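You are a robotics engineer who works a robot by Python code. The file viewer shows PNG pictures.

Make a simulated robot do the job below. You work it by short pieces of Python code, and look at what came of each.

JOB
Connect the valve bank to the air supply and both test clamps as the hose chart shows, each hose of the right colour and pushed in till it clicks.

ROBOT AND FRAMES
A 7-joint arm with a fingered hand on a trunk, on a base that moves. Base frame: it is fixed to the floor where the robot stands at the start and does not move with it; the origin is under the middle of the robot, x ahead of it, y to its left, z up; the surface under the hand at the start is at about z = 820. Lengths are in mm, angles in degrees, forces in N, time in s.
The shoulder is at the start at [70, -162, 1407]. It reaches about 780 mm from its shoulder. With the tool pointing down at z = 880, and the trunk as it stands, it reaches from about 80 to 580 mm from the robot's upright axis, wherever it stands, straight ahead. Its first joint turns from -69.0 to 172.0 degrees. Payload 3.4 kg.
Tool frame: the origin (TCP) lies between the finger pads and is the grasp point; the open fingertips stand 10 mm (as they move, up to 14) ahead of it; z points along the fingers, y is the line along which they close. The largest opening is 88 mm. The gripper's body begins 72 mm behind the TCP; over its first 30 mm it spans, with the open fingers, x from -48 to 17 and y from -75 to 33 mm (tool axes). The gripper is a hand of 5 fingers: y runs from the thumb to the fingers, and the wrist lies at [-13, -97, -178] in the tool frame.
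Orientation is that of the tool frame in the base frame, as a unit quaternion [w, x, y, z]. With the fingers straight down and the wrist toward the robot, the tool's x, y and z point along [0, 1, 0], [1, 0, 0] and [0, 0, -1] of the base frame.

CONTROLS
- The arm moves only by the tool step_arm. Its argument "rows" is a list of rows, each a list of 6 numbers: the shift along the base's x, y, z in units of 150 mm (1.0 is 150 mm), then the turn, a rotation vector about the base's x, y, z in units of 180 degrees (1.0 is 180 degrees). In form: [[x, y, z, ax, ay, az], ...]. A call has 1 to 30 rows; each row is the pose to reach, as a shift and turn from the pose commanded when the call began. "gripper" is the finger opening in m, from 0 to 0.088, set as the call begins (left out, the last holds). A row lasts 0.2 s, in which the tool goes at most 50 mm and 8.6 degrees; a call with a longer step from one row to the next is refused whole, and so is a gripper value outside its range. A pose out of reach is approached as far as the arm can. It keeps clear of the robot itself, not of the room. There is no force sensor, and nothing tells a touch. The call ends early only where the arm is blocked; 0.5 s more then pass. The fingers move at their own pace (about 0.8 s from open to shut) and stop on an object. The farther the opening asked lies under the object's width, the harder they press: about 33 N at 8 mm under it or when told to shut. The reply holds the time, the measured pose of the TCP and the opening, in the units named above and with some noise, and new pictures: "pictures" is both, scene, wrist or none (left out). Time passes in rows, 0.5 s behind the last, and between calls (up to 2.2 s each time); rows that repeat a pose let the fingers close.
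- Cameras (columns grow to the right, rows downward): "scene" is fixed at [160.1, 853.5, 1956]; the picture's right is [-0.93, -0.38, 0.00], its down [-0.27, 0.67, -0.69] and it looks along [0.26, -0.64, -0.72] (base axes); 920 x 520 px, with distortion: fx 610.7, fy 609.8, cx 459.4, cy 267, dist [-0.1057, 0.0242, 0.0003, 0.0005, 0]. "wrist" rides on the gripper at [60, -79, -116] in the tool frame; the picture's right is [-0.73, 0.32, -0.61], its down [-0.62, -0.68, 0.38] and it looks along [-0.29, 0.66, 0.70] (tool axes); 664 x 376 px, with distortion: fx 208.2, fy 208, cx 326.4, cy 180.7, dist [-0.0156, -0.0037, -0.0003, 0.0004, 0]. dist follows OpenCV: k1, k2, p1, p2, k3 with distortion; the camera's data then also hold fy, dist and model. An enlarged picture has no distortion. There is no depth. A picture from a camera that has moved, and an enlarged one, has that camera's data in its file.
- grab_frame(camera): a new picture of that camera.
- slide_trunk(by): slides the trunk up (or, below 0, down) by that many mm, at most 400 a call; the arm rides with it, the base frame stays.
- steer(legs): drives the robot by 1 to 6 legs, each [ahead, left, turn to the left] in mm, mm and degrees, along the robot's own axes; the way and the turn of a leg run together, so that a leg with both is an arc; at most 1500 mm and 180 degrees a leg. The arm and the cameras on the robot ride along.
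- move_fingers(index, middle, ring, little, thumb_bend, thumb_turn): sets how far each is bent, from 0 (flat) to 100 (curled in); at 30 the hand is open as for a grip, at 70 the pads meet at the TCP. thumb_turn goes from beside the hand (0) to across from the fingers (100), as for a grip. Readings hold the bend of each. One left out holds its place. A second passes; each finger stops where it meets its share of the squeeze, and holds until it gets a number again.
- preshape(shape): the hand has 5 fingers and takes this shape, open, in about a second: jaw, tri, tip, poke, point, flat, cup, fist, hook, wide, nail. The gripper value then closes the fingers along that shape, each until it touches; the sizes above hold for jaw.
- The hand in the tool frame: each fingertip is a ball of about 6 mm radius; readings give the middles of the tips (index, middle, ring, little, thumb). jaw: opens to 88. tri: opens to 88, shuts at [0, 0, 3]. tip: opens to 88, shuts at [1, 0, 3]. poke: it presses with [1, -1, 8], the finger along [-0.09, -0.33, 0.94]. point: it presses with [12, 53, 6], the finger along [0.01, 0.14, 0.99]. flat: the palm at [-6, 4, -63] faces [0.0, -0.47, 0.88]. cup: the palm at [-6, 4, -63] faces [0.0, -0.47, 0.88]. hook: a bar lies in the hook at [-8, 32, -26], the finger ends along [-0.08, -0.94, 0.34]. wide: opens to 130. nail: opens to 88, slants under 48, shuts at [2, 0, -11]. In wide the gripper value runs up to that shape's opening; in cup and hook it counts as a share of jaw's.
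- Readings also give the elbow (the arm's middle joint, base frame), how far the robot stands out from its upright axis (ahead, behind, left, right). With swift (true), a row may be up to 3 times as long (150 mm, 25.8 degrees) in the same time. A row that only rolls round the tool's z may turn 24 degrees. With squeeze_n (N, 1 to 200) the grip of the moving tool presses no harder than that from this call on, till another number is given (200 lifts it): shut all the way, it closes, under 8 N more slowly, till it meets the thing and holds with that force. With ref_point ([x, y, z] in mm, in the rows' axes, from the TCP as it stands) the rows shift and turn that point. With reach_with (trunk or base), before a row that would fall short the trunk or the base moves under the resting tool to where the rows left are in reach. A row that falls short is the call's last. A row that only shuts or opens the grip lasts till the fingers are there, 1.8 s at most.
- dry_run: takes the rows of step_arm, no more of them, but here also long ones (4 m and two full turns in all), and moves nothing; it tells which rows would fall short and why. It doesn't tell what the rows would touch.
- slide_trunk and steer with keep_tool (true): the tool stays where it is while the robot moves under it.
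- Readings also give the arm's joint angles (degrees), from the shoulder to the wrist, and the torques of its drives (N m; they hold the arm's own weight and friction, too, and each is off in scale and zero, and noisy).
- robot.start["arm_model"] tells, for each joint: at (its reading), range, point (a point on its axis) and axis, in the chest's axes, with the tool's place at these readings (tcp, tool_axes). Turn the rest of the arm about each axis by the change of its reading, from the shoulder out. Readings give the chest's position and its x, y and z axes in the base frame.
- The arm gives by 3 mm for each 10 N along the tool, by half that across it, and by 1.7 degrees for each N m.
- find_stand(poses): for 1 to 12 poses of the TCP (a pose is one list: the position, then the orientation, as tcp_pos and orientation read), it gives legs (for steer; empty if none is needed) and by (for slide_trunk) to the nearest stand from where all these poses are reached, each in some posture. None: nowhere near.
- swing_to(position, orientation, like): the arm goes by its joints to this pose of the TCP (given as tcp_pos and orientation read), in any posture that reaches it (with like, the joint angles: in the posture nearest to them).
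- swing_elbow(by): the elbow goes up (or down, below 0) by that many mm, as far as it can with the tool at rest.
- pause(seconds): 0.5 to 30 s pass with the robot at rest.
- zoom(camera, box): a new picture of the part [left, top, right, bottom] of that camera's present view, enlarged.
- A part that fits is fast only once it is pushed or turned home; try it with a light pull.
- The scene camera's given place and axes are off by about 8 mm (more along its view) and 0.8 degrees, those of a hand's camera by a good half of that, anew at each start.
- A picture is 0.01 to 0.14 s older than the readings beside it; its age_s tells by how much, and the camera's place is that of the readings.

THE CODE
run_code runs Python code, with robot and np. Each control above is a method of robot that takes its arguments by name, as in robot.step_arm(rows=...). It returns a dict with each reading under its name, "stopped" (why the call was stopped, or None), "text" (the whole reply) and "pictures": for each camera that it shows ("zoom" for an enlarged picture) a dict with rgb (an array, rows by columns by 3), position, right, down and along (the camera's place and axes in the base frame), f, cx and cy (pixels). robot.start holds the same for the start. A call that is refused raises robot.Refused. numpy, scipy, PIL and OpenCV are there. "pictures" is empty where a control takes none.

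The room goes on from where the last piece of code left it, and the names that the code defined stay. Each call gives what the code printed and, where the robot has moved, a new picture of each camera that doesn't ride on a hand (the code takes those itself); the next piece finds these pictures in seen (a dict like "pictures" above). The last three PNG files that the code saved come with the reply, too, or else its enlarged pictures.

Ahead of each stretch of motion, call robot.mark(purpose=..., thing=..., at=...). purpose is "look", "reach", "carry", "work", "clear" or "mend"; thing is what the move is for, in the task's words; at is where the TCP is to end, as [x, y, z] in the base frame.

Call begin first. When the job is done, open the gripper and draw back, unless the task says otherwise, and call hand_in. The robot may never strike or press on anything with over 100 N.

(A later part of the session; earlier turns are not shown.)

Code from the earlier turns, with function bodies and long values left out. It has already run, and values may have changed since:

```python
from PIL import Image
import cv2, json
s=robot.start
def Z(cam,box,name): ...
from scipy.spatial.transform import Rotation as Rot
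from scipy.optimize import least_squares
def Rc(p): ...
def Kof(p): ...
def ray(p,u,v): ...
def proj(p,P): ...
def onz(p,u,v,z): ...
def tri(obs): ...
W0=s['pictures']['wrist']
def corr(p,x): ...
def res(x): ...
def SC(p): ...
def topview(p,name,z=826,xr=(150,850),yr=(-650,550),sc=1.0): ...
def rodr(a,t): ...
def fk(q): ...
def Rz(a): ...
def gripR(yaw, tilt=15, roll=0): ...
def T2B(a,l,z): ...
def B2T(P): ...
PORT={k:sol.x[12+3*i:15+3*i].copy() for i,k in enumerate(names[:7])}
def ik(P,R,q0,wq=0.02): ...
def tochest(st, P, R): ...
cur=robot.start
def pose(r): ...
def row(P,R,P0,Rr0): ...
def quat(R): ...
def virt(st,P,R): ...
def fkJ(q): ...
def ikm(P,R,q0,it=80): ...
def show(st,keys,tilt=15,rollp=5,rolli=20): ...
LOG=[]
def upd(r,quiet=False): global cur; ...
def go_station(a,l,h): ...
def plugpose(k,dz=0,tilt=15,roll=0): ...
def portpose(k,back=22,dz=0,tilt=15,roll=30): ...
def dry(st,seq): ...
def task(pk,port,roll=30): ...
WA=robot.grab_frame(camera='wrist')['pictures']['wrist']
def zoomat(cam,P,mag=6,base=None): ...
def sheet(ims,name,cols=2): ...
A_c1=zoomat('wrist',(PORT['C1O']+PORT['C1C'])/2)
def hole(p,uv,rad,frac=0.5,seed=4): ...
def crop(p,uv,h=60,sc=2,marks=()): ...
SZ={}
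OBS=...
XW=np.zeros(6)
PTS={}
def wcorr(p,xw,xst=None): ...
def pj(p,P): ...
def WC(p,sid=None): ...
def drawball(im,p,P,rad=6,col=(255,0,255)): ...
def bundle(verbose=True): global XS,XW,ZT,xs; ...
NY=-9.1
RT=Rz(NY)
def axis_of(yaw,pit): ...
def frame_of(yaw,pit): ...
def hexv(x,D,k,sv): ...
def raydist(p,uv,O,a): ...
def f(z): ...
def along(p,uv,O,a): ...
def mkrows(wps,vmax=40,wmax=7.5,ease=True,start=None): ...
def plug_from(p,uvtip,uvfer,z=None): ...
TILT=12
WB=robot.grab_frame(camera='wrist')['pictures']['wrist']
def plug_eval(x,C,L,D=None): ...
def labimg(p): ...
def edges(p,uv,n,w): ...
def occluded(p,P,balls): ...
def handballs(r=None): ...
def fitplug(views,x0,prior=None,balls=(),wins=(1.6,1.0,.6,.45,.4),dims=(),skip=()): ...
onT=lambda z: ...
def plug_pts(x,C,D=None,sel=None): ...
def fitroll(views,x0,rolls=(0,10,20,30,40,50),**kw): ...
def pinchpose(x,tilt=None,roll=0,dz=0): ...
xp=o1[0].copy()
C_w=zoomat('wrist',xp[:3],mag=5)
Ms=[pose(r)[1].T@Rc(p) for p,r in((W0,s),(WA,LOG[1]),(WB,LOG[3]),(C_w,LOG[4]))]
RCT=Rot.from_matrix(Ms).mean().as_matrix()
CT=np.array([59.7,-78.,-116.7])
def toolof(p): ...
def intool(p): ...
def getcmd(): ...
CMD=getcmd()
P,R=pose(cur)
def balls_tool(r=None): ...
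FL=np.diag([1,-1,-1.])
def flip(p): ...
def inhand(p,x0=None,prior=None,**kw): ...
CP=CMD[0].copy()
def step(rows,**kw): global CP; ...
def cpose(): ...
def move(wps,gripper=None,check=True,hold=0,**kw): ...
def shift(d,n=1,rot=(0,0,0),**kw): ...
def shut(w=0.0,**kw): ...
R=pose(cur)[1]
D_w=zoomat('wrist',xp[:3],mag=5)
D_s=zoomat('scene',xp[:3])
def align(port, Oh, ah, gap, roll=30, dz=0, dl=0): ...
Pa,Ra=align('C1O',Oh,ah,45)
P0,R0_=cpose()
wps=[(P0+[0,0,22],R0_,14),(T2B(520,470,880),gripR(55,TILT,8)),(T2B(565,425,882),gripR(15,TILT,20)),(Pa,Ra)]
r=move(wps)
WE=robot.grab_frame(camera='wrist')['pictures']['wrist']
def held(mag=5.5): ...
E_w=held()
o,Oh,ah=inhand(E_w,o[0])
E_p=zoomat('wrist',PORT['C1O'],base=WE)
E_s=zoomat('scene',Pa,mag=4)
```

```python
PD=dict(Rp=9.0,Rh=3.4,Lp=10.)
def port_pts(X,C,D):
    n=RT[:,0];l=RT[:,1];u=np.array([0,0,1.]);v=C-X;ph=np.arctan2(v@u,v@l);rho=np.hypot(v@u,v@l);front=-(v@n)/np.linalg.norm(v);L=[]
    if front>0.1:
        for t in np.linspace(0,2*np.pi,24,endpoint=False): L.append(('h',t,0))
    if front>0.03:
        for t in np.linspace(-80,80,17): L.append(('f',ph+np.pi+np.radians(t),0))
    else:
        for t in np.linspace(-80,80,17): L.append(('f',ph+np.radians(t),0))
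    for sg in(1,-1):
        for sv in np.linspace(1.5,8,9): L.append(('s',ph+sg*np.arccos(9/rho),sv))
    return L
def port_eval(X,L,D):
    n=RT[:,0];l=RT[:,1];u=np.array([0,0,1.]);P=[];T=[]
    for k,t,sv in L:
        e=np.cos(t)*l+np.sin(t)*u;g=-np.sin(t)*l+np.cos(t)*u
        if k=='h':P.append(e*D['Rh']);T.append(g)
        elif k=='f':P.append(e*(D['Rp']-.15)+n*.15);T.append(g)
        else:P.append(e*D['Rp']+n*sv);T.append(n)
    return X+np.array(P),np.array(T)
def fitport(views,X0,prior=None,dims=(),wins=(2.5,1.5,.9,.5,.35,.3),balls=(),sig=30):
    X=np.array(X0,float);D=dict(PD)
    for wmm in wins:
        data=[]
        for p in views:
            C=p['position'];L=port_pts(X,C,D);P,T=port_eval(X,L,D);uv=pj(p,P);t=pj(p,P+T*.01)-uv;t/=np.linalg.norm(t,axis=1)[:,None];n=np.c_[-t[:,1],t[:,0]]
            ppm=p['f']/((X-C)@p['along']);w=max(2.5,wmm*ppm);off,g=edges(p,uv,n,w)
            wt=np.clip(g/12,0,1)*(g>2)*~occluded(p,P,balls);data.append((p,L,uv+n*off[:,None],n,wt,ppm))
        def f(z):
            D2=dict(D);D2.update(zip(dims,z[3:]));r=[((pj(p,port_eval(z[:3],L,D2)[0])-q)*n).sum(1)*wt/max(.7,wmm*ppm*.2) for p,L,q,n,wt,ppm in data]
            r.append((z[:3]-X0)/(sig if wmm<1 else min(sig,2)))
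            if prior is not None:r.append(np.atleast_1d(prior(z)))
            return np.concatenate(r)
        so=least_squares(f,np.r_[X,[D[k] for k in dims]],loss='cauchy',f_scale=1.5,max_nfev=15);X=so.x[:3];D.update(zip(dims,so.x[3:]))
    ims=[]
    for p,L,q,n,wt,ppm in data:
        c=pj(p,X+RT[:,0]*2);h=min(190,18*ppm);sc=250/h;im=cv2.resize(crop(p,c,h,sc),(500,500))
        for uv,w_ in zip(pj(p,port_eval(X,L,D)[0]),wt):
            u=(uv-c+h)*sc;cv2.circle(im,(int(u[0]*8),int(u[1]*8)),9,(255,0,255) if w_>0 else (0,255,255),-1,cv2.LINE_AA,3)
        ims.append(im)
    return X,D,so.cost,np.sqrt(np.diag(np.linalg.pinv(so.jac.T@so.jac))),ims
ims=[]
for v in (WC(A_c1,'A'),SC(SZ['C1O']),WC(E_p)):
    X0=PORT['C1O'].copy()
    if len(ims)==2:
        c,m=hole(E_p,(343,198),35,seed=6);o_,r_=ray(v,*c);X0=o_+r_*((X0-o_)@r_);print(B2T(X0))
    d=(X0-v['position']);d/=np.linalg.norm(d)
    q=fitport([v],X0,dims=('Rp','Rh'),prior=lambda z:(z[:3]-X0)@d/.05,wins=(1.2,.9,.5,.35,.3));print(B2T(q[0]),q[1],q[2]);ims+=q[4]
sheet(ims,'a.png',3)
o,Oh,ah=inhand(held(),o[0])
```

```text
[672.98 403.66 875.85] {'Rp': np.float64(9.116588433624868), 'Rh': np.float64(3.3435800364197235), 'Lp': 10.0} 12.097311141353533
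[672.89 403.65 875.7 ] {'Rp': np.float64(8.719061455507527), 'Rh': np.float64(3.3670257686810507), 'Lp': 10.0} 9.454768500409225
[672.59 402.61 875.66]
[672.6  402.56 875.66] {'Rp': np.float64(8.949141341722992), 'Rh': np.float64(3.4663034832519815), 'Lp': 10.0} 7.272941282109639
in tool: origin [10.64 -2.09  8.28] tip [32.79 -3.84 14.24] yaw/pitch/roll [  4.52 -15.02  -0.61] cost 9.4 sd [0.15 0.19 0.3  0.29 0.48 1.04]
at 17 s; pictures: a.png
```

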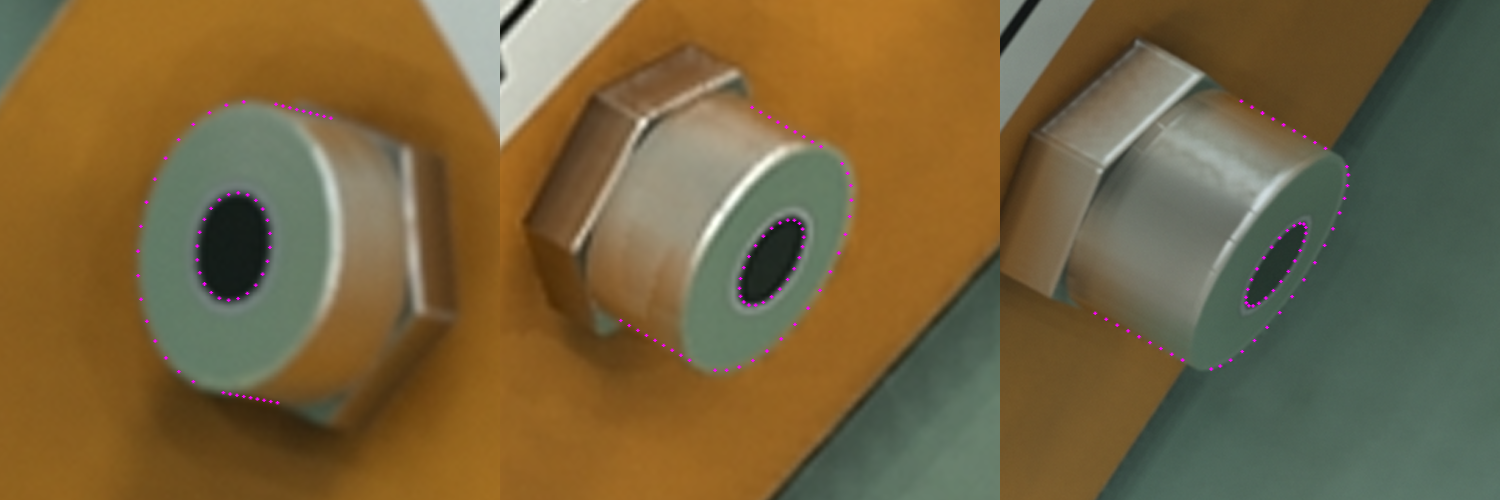

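```python
def port_eval(X,L,D):
    n=RT[:,0];l=RT[:,1];u=np.array([0,0,1.]);P=[];T=[]
    for k,t,sv in L:
        e=np.cos(t)*l+np.sin(t)*u;g=-np.sin(t)*l+np.cos(t)*u
        if k=='h':P.append(e*D['Rh']);T.append(g)
        elif k=='f':P.append(e*(D['Rp']-.15)+n*.6);T.append(g)
        else:P.append(e*D['Rp']+n*sv);T.append(n)
    return X+np.array(P),np.array(T)
def pose_in(p):
    # tool pose that goes with this wrist picture
    return toolof(p)
def plug_world(p,Oh,ah):
    P,R=toolof(p);return P+R@Oh,R@ah
def measure(port,x0,scene=True,name='a.png'):
    P,R=pose(cur);pw=zoomat('wrist',P+R@np.array([22,0,9.]),mag=4.6)
    o,Oh,ah=inhand(pw,x0,rolls=(x0[5],));O,a=plug_world(pw,Oh,ah);tip=O+a*23
    w=WC(pw);bl=[(O+a*sv,3.6) for sv in range(9,24,2)]+[(O+a*sv,8.3) for sv in(-2,1)]
    gap0=(PORT[port]-tip)@RT[:,0]
    if (tip-w['position'])@RT[:,0]>1e9: pass
    pp=pw if gap0<14 else zoomat('wrist',PORT[port]);w=WC(pp)
    q=fitport([w],PORT[port],balls=bl);Xw=q[0]
    dw=Xw-w['position'];dw/=np.linalg.norm(dw)
    print('wrist: port',B2T(Xw),'sd',q[3],'cost',round(q[2],1),'| tip-port',B2T(tip-Xw),'axis',B2T(a))
    Xz=Xw+dw*(PORT[port][2]-Xw[2])/dw[2];print('   with known port height: tip-port',B2T(tip-Xz),' los',B2T(dw))
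    ims=o[4]+q[4];out=dict(o=o,Oh=Oh,ah=ah,dw=tip-Xw,dz=tip-Xz,los=dw,pw=pw,pp=pp,Xw=Xw,a=a)
    if scene:
        ps=zoomat('scene',PORT[port]);S=SC(ps);Xs=PORT[port]
        im=crop(ps,pj(S,Xs-RT[:,0]*10),62,4)
        c=pj(S,Xs-RT[:,0]*10)
        Ow=Xs+(O-Xz);xw=np.r_[Ow,np.degrees(np.arctan2(a[1],a[0])),np.degrees(np.arcsin(a[2])),0]
        L=[l for l in plug_pts(xw,S['position']) if l[0] in('nip','tip')]
        im2=im.copy()
        for uv in np.r_[pj(S,plug_eval(xw,S['position'],L)[0]),pj(S,port_eval(Xs,port_pts(Xs,S['position'],PD),PD)[0])]:
            u=(uv-c+62)*4;cv2.circle(im2,(int(u[0]*8),int(u[1]*8)),9,(255,0,255),-1,cv2.LINE_AA,3)
        ims+=[im2];out['ps']=ps
    sheet(ims+[pw],name,2);return out
q=fitport([WC(E_p)],PORT['C1O']);print(B2T(q[0]),q[2],q[3])
c=pj(WC(E_p),q[0]);OBS.append(('C1O',E_p,c[0],c[1],1.0,'E'))
Pa,Ra=align('C1O',Oh,ah,4,dl=-0.5)
r=move([(Pa,Ra)],vmax=15)
m=measure('C1O',o[0])
```

```text
[672.57 402.55 875.65] 17.71137006542203 [0.13 0.03 0.49]
t 18.3 stop None tcpT [632.08 398.79 879.5 ] w 0.0 q [  88.   47. -112.   71.  -97.   69.  -20.] base [30.4, 401.7, 20.8] chestz 1194.8
  rows 3 err [-1.32 -0.72 -0.22] [0.04 0.11 0.17]
in tool: origin [10.4   2.85  4.73] tip [32.44  9.28  5.94] yaw/pitch/roll [-16.27  -3.03  -0.1 ] cost 2.2 sd [ 7.92 11.07 18.43 19.45 29.24 42.55]
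wrist: port [673.72 403.66 875.31] sd [0.07 0.06 0.99] cost 6.6 | tip-port [ -8.11 -13.33   0.45] axis [ 0.92 -0.4  -0.  ]
   with known port height: tip-port [ -8.09 -13.32   0.  ]  los [ 0.04  0.02 -1.  ]
at 18 s; pictures: scene, a.png
```

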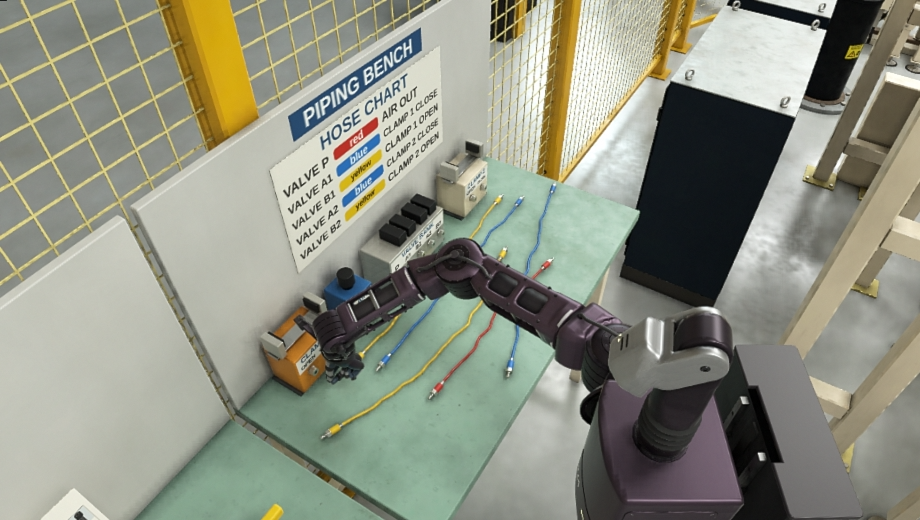

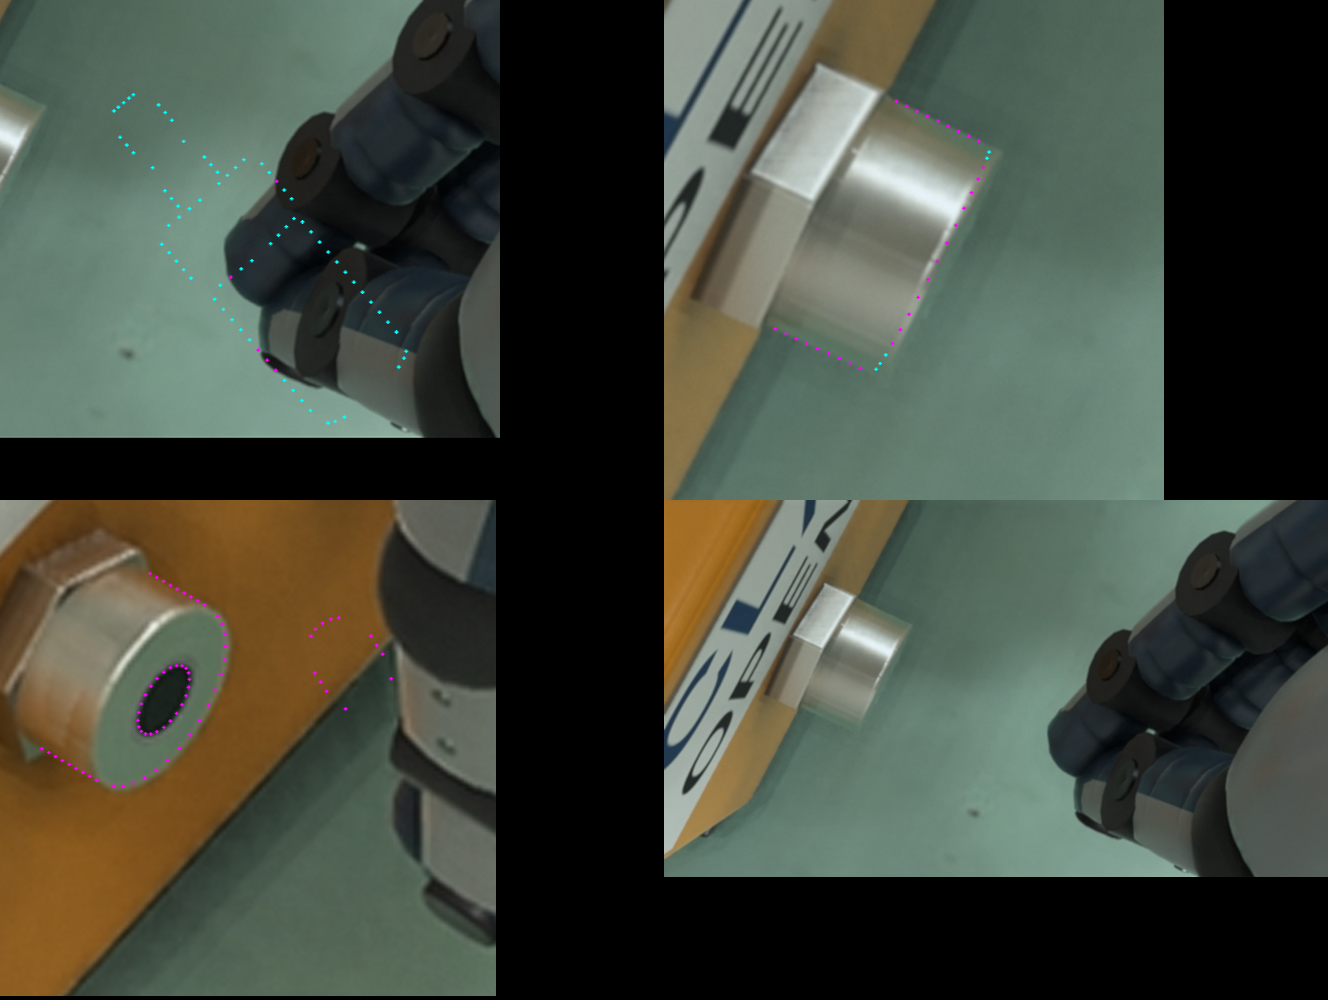

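```python
print(cur['bend'],cur['fingertips'])
Sg=onz(SC(seen['scene']),332,431,827);print(Sg,B2T(Sg))
ps=zoomat('scene',Sg);Image.fromarray(ps['rgb']).save('b.png')
# what the failed pinch looked like from the scene camera
r=LOG[6];P,R=pose(r);tips=P+np.array(r['fingertips'])@R.T;print(tips)
im=D_s['rgb'].copy();S=SC(D_s);c=pj(S,xp[:3])+[0,-15];big=crop(dict(rgb=im),c,70,6)
Sb=dict(S);Sb.update(f=S['f']*6,cx=(S['cx']-c[0]+70)*6,cy=(S['cy']-c[1]+70)*6)
for i in(0,1,4): drawball(big,Sb,tips[i])
w=intool(D_w);im2=cv2.resize(D_w['rgb'],None,fx=2,fy=2);im2=np.clip((im2/255.)**0.7*255,0,255).astype(np.uint8);w.update(f=w['f']*2,cx=w['cx']*2+.5,cy=w['cy']*2+.5)
for i in(0,1,4): drawball(im2,w,np.array(r['fingertips'][i]))
sheet([big,im2[:,300:1140]],'a.png',2)
```

```text
[70.0, 71.0, 97.0, 98.0, 72.0, 100.0] [[7.7, 3.4, 3.4], [-6.5, 4.2, 2.4], [-21.1, -5.0, -49.8], [-29.6, -7.0, -54.4], [-0.4, -0.6, 1.0]]
[647.01 378.81 827.  ] [578.95 476.38 827.  ]
[[567.31 397.09 829.41]
 [566.21 382.26 827.18]
 [549.   359.88 875.39]
 [547.64 350.51 878.6 ]
 [547.5  392.81 829.76]]
at 18 s; pictures: b.png, a.png
```

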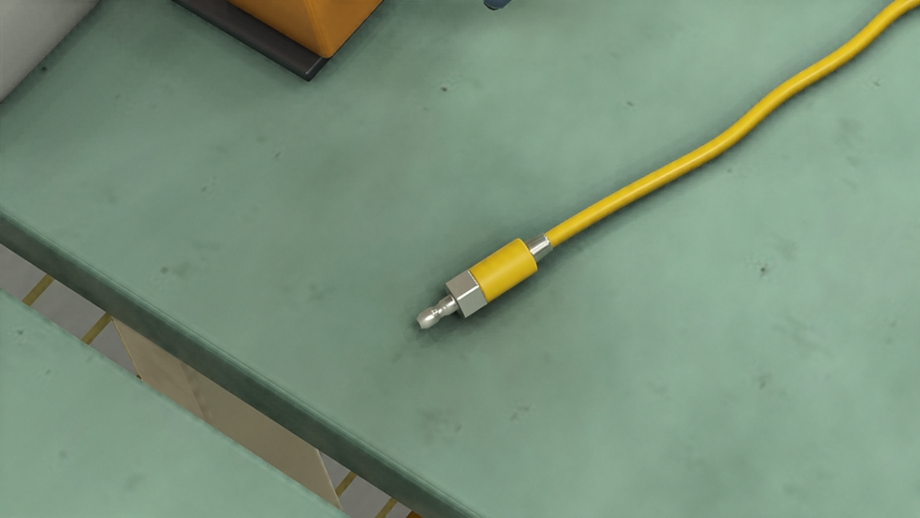

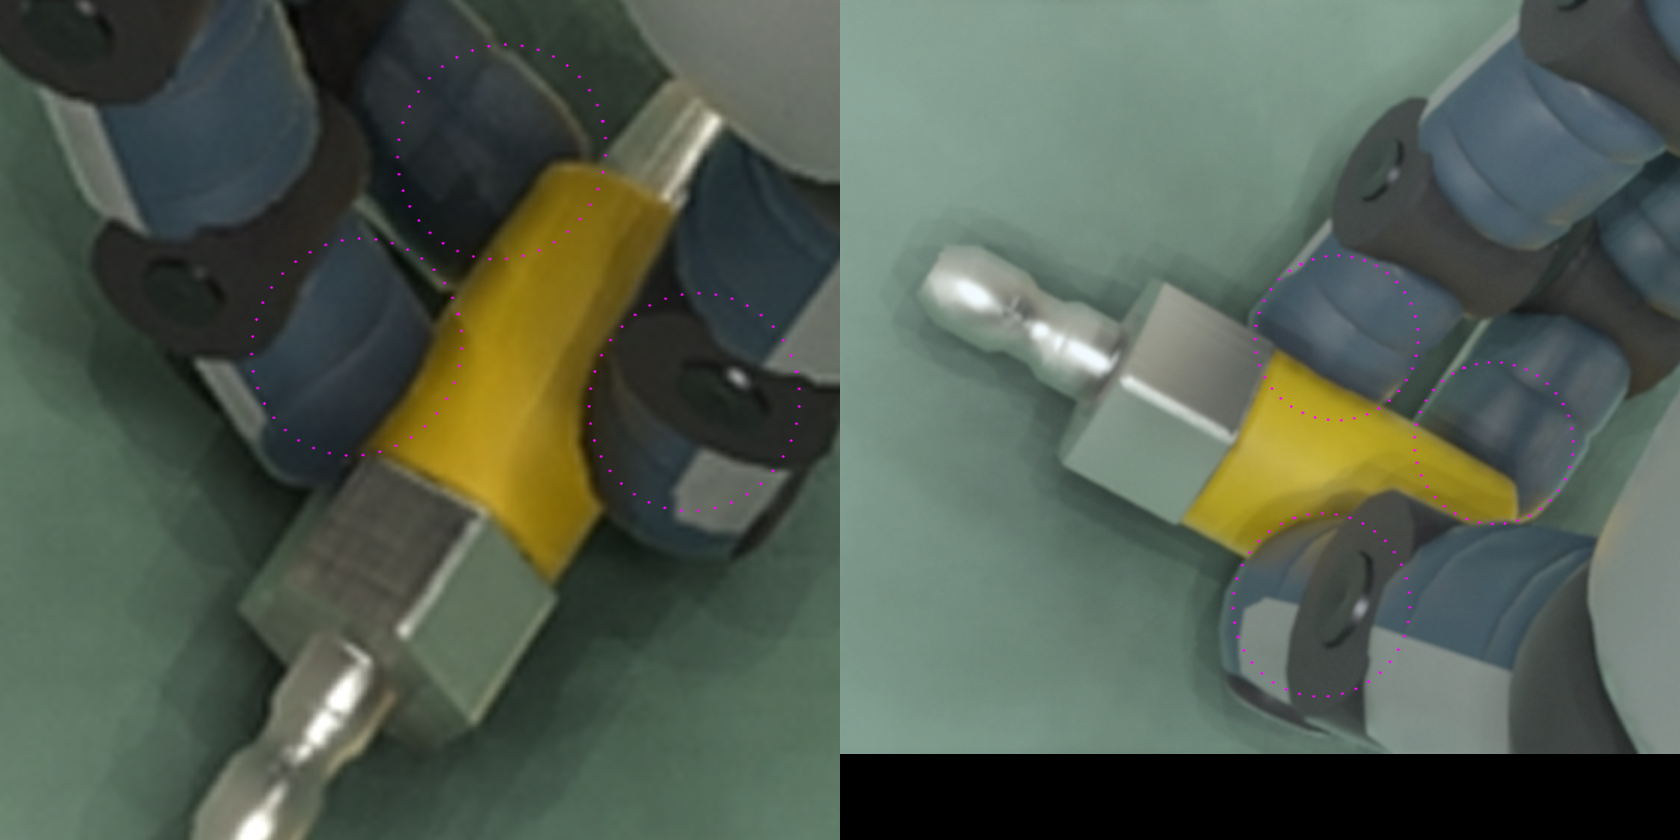

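```python
TILT=4
def locate(p,uvtip,uvfer,z=None,pitch_prior=True):
    O,yaw,L=plug_from(p,uvtip,uvfer,z)
    o=fitroll([p],[*O,yaw,0,0],prior=onT if pitch_prior else None);print('plug',B2T(o[0][:3]),o[0][3:],'len',round(L,1),'cost',round(o[2],1));return o
WANT=np.array([11.8,-0.8,2.5])   # sleeve/hex joint in the tool frame at the pinch
def pinchpose(x,tilt=None,roll=0):
    R=gripR(x[3],TILT if tilt is None else tilt,roll);return np.array(x[:3])-R@WANT,R
o=locate(SC(ps),(420,324),(547,241));xp=o[0]
Pg,Rg=pinchpose(xp);print(B2T(Pg))
robot.mark(purpose='mend',thing='yellow hose, plug for CLAMP 1 OPEN',at=[float(c) for c in Pg])
P0,R0_=cpose()
wps=[(T2B(595,425,885),gripR(15,10,18)),(Pg+[0,0,40],gripR(xp[3]-5,TILT,2)),(Pg+[0,0,20],Rg)]
print(dry(None,[w[:2] for w in wps]+[(Pg,Rg)]))
r=move(wps,gripper=0.028)
def look_plug(xp,name='a.png'):
    pw=zoomat('wrist',xp[:3]-axis_of(xp[3],0)*3,mag=5);P,R=toolof(pw);Ot=FL@R.T@(xp[:3]-P);at=FL@R.T@axis_of(xp[3],xp[4])
    o,Oh,ah=inhand(pw,np.r_[Ot,np.degrees(np.arctan2(at[1],at[0])),np.degrees(np.arcsin(at[2])),0])
    print('  world',B2T(P+R@Oh),'axis',R@ah,'by cmd',B2T(CP+R@Oh));sheet(o[4]+[pw],name,2);return o,Oh,ah
o,Oh,ah=look_plug(xp);print(cur['fingertips'])
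```

```text
plug [580.18 480.32 827.2 ] [60.59 -0.01 -1.13] len 51.8 cost 4.5
[576.78 468.84 828.87]
every row is in reach
t 21.5 stop None tcpT [577.93 469.41 848.1 ] w 25.7 q [  91.   37. -128.   90. -131.   64.  -54.] base [30.4, 401.7, 20.8] chestz 1199.1
  rows 13 err [ 1.15  0.58 -0.77] [ 0.14 -0.18  0.49]
in tool: origin [ 8.27 -1.57 21.57] tip [31.21 -1.45 23.31] yaw/pitch/roll [-0.29 -4.34 61.07] cost 11.7 sd [0.14 0.19 0.33 0.25 0.41 0.85]
  world [578.82 479.92 826.43] axis [ 0.49  0.87 -0.  ] by cmd [578.66 478.66 827.98]
[[8.1, 20.3, 3.7], [-7.3, 19.9, 3.4], [-20.7, -5.2, -45.6], [-30.1, -5.7, -51.3], [-0.4, -20.5, 3.2]]
at 21 s; pictures: scene, a.png
```

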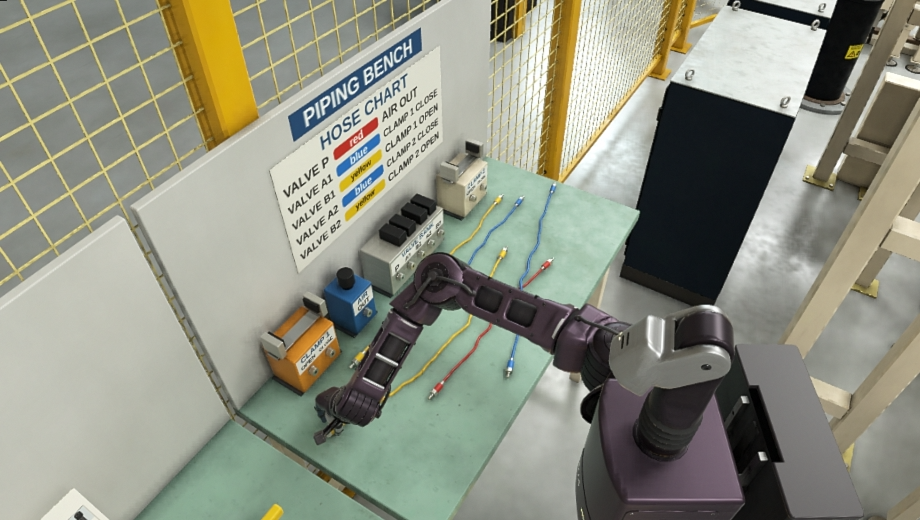

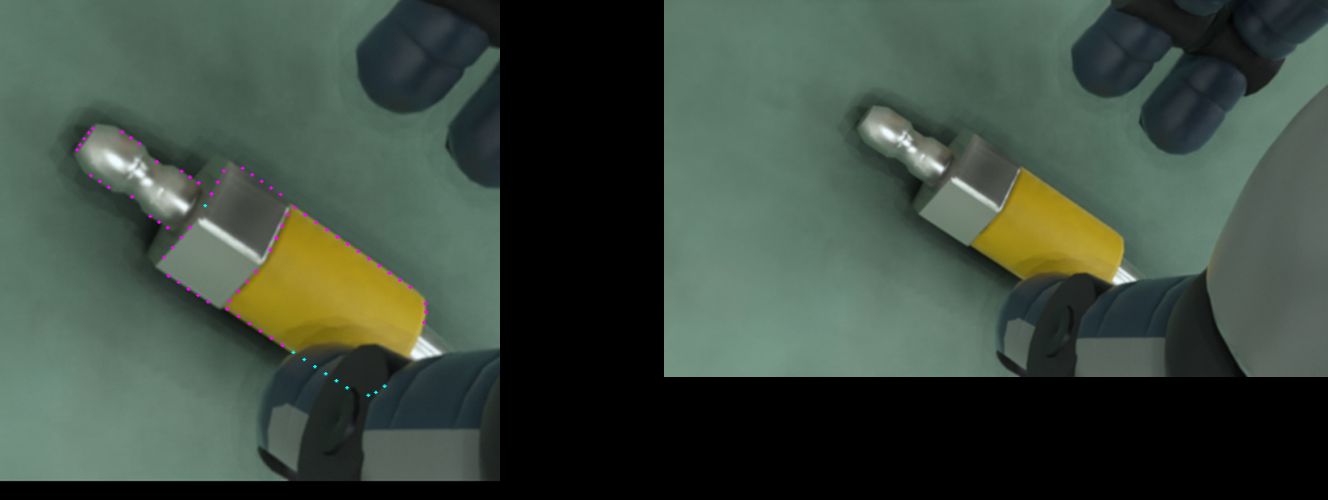

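```python
def descend(Oh,ah,extra=0):
    R=pose(cur)[1];d=R@(Oh-WANT)+[0,0,-extra]
    rows=[list(np.r_[d[:2]*f,d[2]*g]/150)+[0,0,0] for f,g in((.7,.4),(1,.8),(1,1))]
    r=step(rows);print(r['fingertips'],r['joint torques']);return r
print(cur['joint torques'])
descend(Oh,ah)
o,Oh,ah=look_plug(xp,'b.png')
shut(squeeze_n=12);print(cur['joint torques'])
o,Oh,ah=look_plug(xp)
```

```text
[12.14, 0.99, 3.87, 0.29, -0.35, 0.31, -0.03]
t 22.5 stop None tcpT [574.84 467.2  831.3 ] w 25.9 q [  87.   37. -125.   88. -134.   65.  -54.] base [30.4, 401.7, 20.8] chestz 1195.2
[[8.1, 20.3, 3.7], [-7.3, 19.9, 3.4], [-20.7, -5.2, -45.6], [-30.1, -5.7, -51.3], [-0.4, -20.5, 3.2]] [11.08, 0.72, 3.56, 0.54, -0.32, 0.2, -0.12]
in tool: origin [11.88 -1.08  4.33] tip [34.82 -1.    6.02] yaw/pitch/roll [-0.19 -4.21  0.96] cost 12.6 sd [0.13 0.16 0.26 0.21 0.33 0.66]
  world [578.52 480.15 825.99] axis [0.49 0.87 0.  ] by cmd [578.52 478.9  826.15]
t 23.3 stop None tcpT [574.65 467.16 831.1 ] w 14.2 q [  87.   37. -125.   88. -134.   65.  -54.] base [30.4, 401.7, 20.8] chestz 1195.2
[64.0, 64.0, 95.0, 96.0, 64.0, 100.0] [[7.7, 11.8, 4.6], [-7.4, 12.5, 3.3], [-20.7, -5.2, -45.6], [-30.1, -5.7, -51.3], [0.2, -13.0, 2.0]]
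[11.15, 0.46, 3.66, 0.36, -0.21, 0.13, -0.08]
in tool: origin [11.79  0.47  4.53] tip [34.73  0.51  6.23] yaw/pitch/roll [-0.11 -4.26  4.79] cost 14.8 sd [0.17 0.24 0.35 0.26 0.41 0.8 ]
  world [579.76 479.46 825.52] axis [ 0.49  0.87 -0.  ] by cmd [579.95 478.3  825.94]
at 23 s; pictures: scene, b.png, a.png
```

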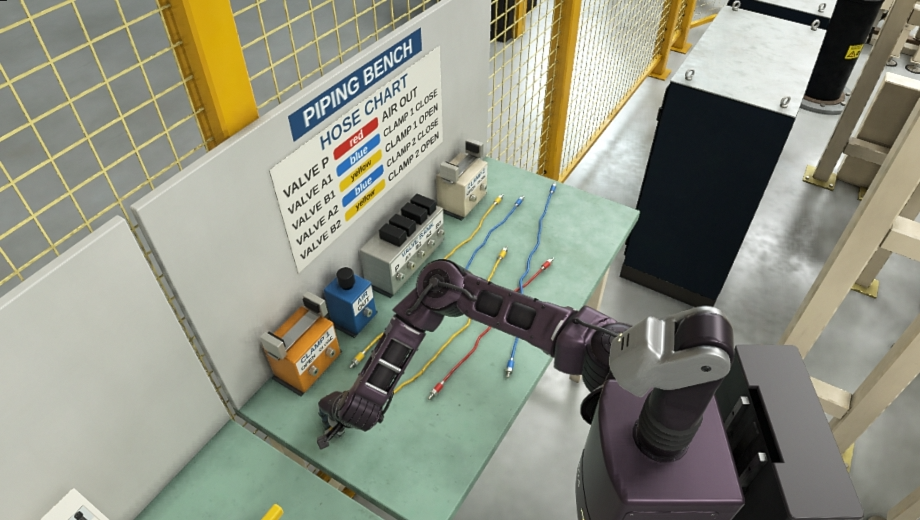

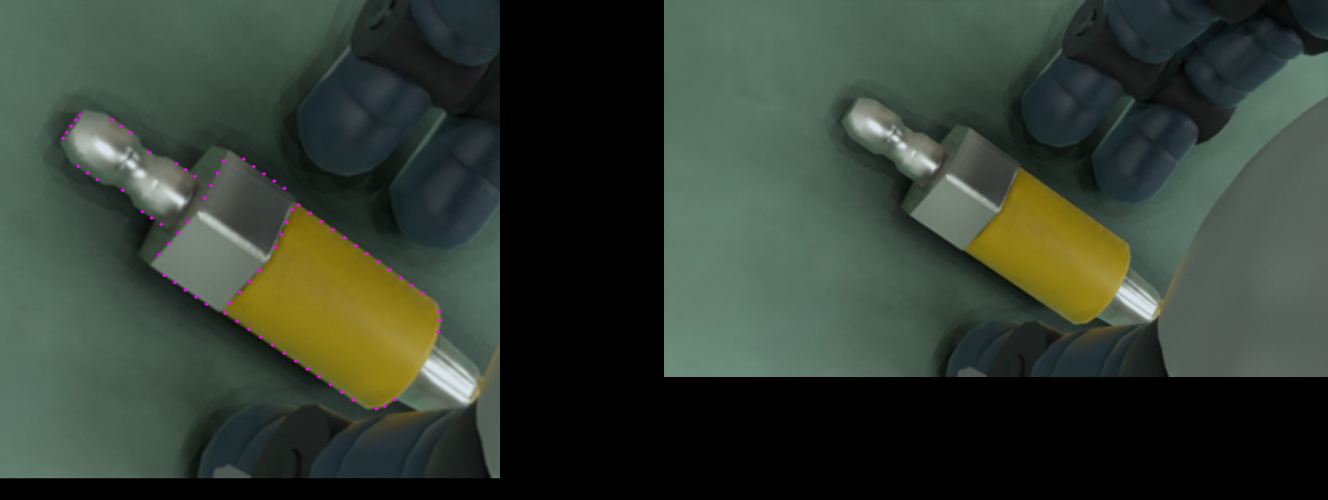

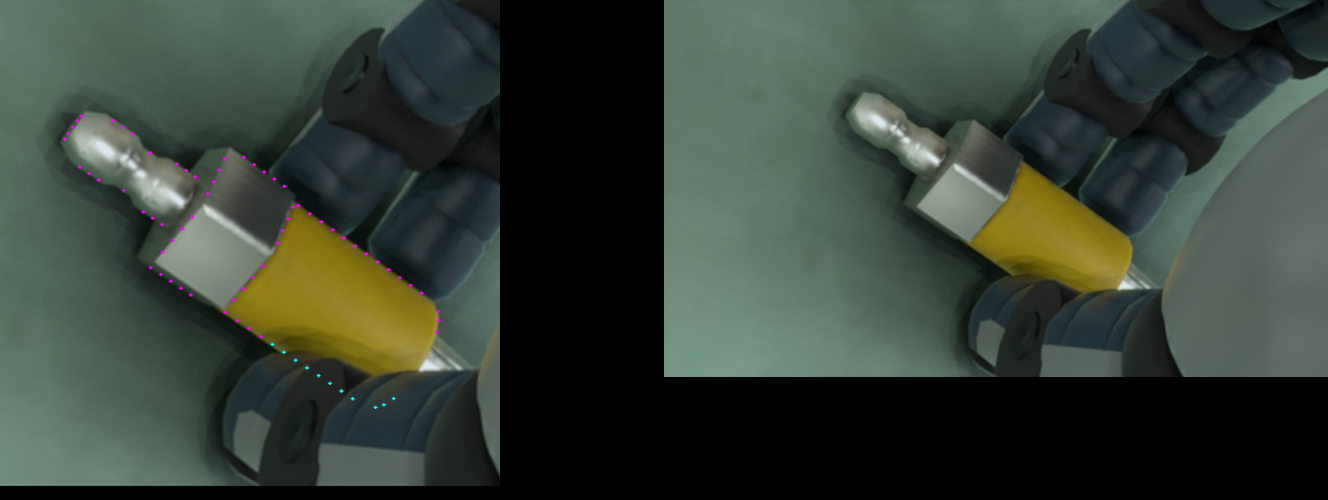

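```python
PORT['C1O']=PTS['C1O']=T2B(673.2,403.4,875.6)
Pa,Ra=align('C1O',Oh,ah,8)
robot.mark(purpose='carry',thing='yellow hose, plug for CLAMP 1 OPEN',at=[float(c) for c in align('C1O',Oh,ah,0)[0]])
P0,R0_=cpose()
wps=[(P0+[0,0,20],R0_,14),(T2B(585,445,874),gripR(25,TILT,12)),(align('C1O',Oh,ah,35)[0],Ra),(Pa,Ra,16)]
r=move(wps);print(r['bend'],r['fingertips'])
m=measure('C1O',o[0])
```

```text
t 26.9 stop None tcpT [630.35 403.27 877.5 ] w 8.7 q [  87.   44. -113.   62.  -87.   70.  -39.] base [30.4, 401.7, 20.8] chestz 1200.5
  rows 15 err [ 0.25  1.3  -1.47] [0.23 0.05 0.41]
[67.0, 66.0, 100.0, 100.0, 66.0, 100.0] [[7.2, 9.2, 2.9], [-9.0, 10.0, 2.5], [-20.7, -3.5, -55.0], [-31.6, -4.2, -60.4], [-0.7, -11.5, 2.3]]
in tool: origin [11.09 -0.01  6.03] tip [33.94 -1.25  8.33] yaw/pitch/roll [ 3.09 -5.75  9.01] cost 10.3 sd [0.18 0.23 0.36 0.3  0.43 0.92]
wrist: port [672.92 403.73 875.63] sd [0.09 0.07 0.95] cost 6.9 | tip-port [-7.43  5.18 -1.65] axis [1.   0.07 0.  ]
   with known port height: tip-port [-7.43  5.18 -1.62]  los [-0.07 -0.04 -1.  ]
at 27 s; pictures: scene, a.png
```

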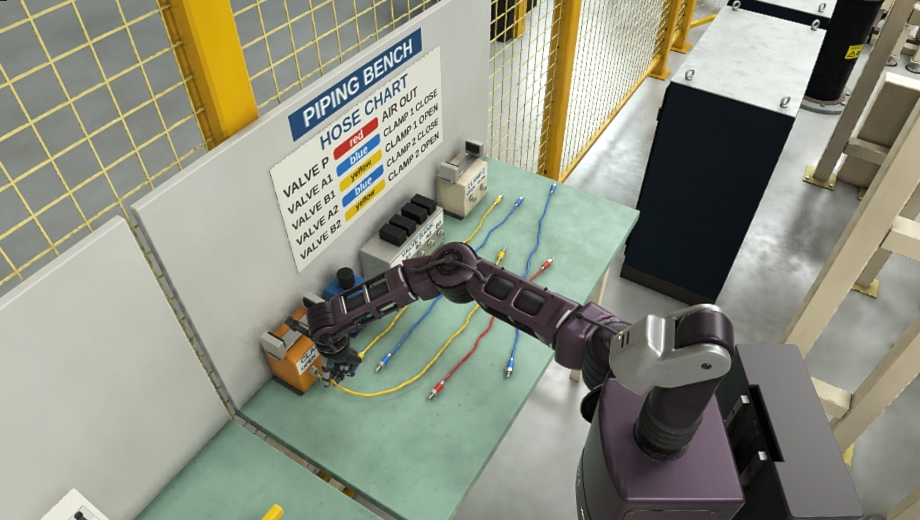

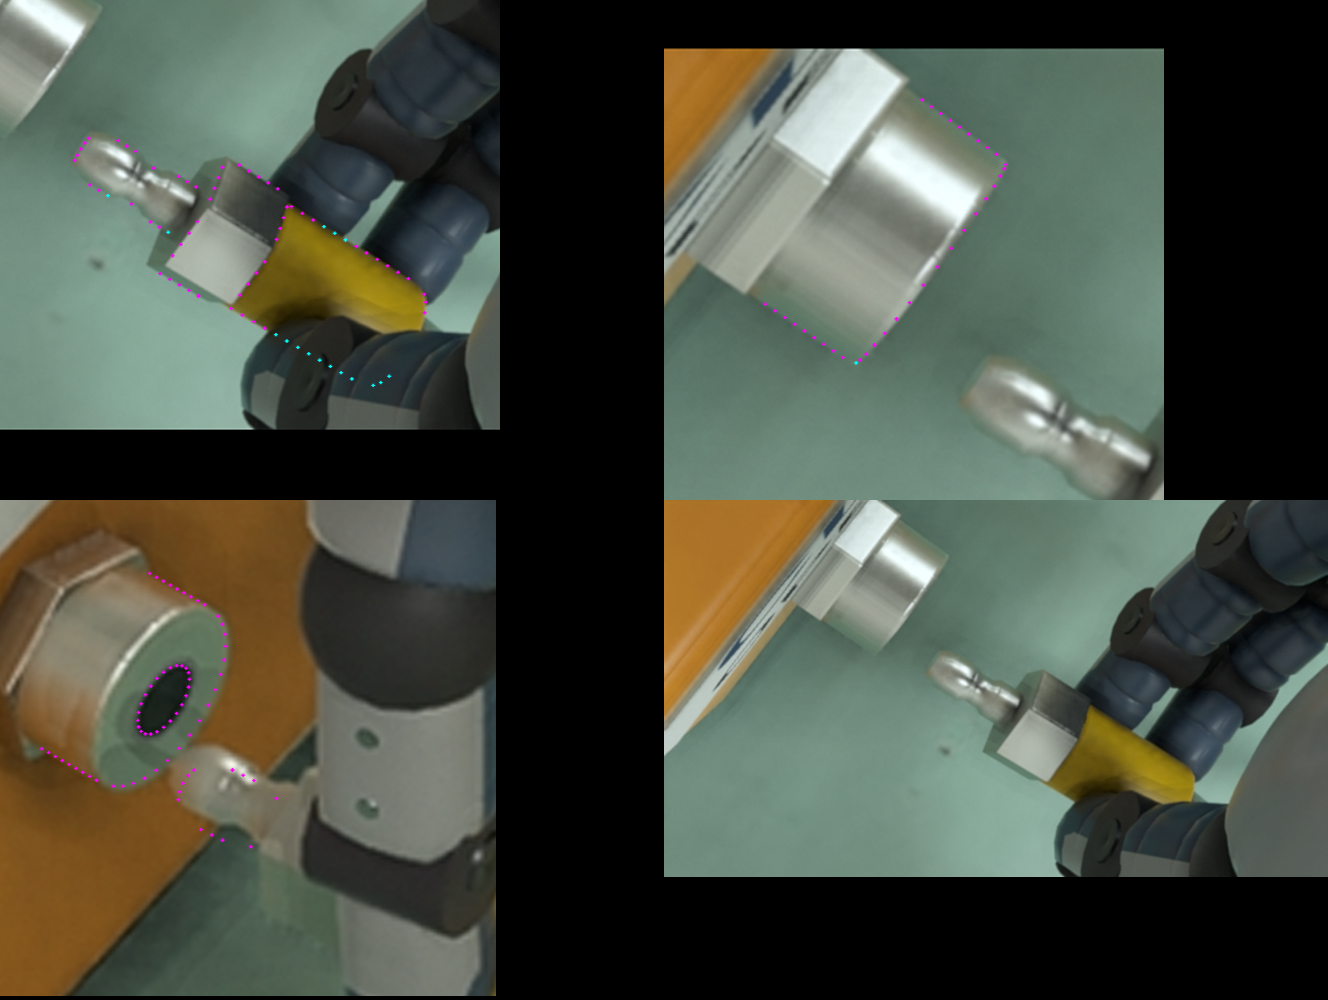

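```python
def scene_dz(port,m,name='b.png',rng=np.arange(-5,5.01,.25),show=True):
    ps=m['ps'];S=SC(ps);Xs=fitport([S],PORT[port],wins=(1.2,.9,.6),prior=lambda z:(z[2]-PORT[port][2])/.05)[0] if 'Xs' not in m else m['Xs']
    a=m['a'];lab=labimg(ps);sc=[];base=Xs+m['dz']-a*23
    def model(t):
        xw=np.r_[base-m['los']*t,np.degrees(np.arctan2(a[1],a[0])),np.degrees(np.arcsin(a[2])),0]
        L=[('nip',(sv,r),sg) for sg in(1,-1) for sv,r in((3,3),(6,2.35),(8.8,2.9),(9.6,2.9),(10.4,2.9),(11.2,2.9),(12,2.9))]+[('tip',np.radians(u),0) for u in(-60,-30,0,30,60)]
        P,T=plug_eval(xw,S['position'],L);uv=pj(S,P);tt=pj(S,P+T*.01)-uv;tt/=np.linalg.norm(tt,axis=1)[:,None];return uv,np.c_[-tt[:,1],tt[:,0]]
    for t in rng:
        uv,n=model(t);A=(uv+n).astype(np.float32);B=(uv-n).astype(np.float32)
        g=np.linalg.norm(cv2.remap(lab,A[None,:,0],A[None,:,1],1)-cv2.remap(lab,B[None,:,0],B[None,:,1],1),axis=2)[0];sc.append(np.sqrt(g).mean())
    t=rng[int(np.argmax(sc))];print('scene: tip nearer to the wrist camera by',t,'-> tip-port',B2T(m['dz']-m['los']*t),'score',round(max(sc),2),round(float(np.median(sc)),2))
    c=pj(S,Xs-RT[:,0]*6);im=crop(ps,c,42,8);im2=im.copy()
    for uv in np.r_[model(t)[0],pj(S,port_eval(Xs,port_pts(Xs,S['position'],PD),PD)[0])]:
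        u=(uv-c+42)*8;cv2.circle(im2,(int(u[0]*8),int(u[1]*8)),12,(255,0,255),-1,cv2.LINE_AA,3)
    if show: sheet([im,im2],name,2)
    return m['dz']-m['los']*t,im2
d,_=scene_dz('C1O',m)
print(robot.grab_frame(camera='wrist')['text'])
```

```text
scene: tip nearer to the wrist camera by 3.5 -> tip-port [-7.19  5.33  1.86] score 4.09 2.44
taken
at 27 s; pictures: b.png
```

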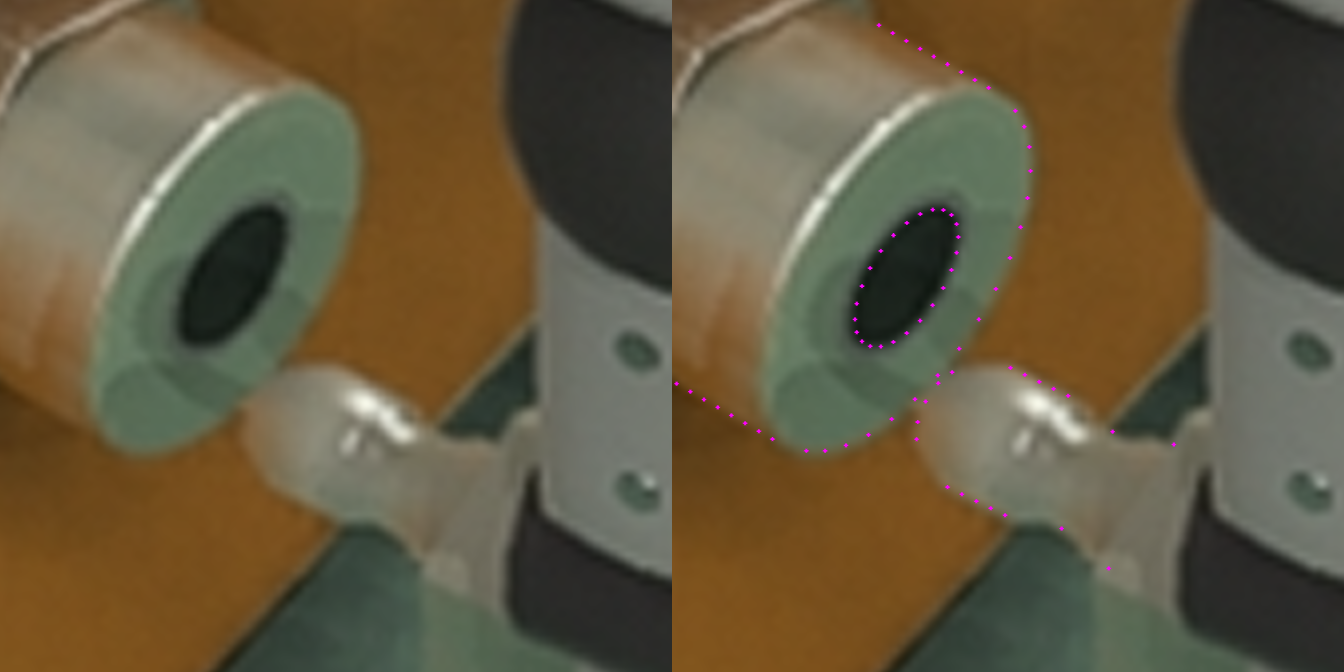

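```python
def bigover(p,x,sc=3,h=(215,150)):
    q=flip(intool(p));c=pj(q,x[:3]);M=np.array([[sc,0,-sc*(c[0]-h[0])],[0,sc,-sc*(c[1]-h[1])]],float)
    im=cv2.warpAffine(p['rgb'],M,(2*h[0]*sc,2*h[1]*sc),flags=cv2.INTER_CUBIC);L=plug_pts(x,q['position'])
    for uv in pj(q,plug_eval(x,q['position'],L)[0]):
        u=M@np.r_[uv,1];cv2.circle(im,(int(u[0]*8),int(u[1]*8)),12,(255,0,255),-1,cv2.LINE_AA,3)
    return im
ph=held(6);o2,Oh2,ah2=inhand(ph,m['o'][0])
Image.fromarray(bigover(ph,o2[0],3,(230,160))).save('a.png')
q=flip(intool(ph));x0=o2[0].copy();dl=(x0[:3]-q['position']);dl/=np.linalg.norm(dl)
for t in(0,1,2,3,4):
    xx=x0.copy();xx[:3]-=dl*t
    oo,_,_=inhand(ph,xx,prior=lambda z:(z[:3]-xx[:3])@dl/.03)
```

```text
in tool: origin [11.07 -0.05  5.91] tip [33.93 -1.22  8.25] yaw/pitch/roll [ 2.93 -5.82  9.04] cost 9.0 sd [0.14 0.18 0.27 0.22 0.33 0.72]
in tool: origin [11.07 -0.05  5.91] tip [33.93 -1.22  8.25] yaw/pitch/roll [ 2.93 -5.82  9.05] cost 8.8 sd [0.04 0.02 0.03 0.2  0.26 0.64]
in tool: origin [11.47 -0.54  5.14] tip [34.34 -1.84  7.2 ] yaw/pitch/roll [ 3.25 -5.13  8.12] cost 8.8 sd [0.04 0.02 0.03 0.2  0.27 0.61]
in tool: origin [11.88 -1.04  4.37] tip [34.77 -2.5   6.11] yaw/pitch/roll [ 3.64 -4.34  7.2 ] cost 7.7 sd [0.04 0.02 0.03 0.2  0.25 0.59]
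in tool: origin [12.28 -1.54  3.6 ] tip [35.18 -3.13  5.07] yaw/pitch/roll [ 3.96 -3.67  6.27] cost 9.0 sd [0.04 0.02 0.03 0.2  0.25 0.57]
in tool: origin [12.67 -2.05  2.83] tip [35.58 -3.74  4.06] yaw/pitch/roll [ 4.22 -3.06  5.36] cost 14.1 sd [0.04 0.02 0.03 0.21 0.26 0.54]
at 27 s; pictures: a.png
```

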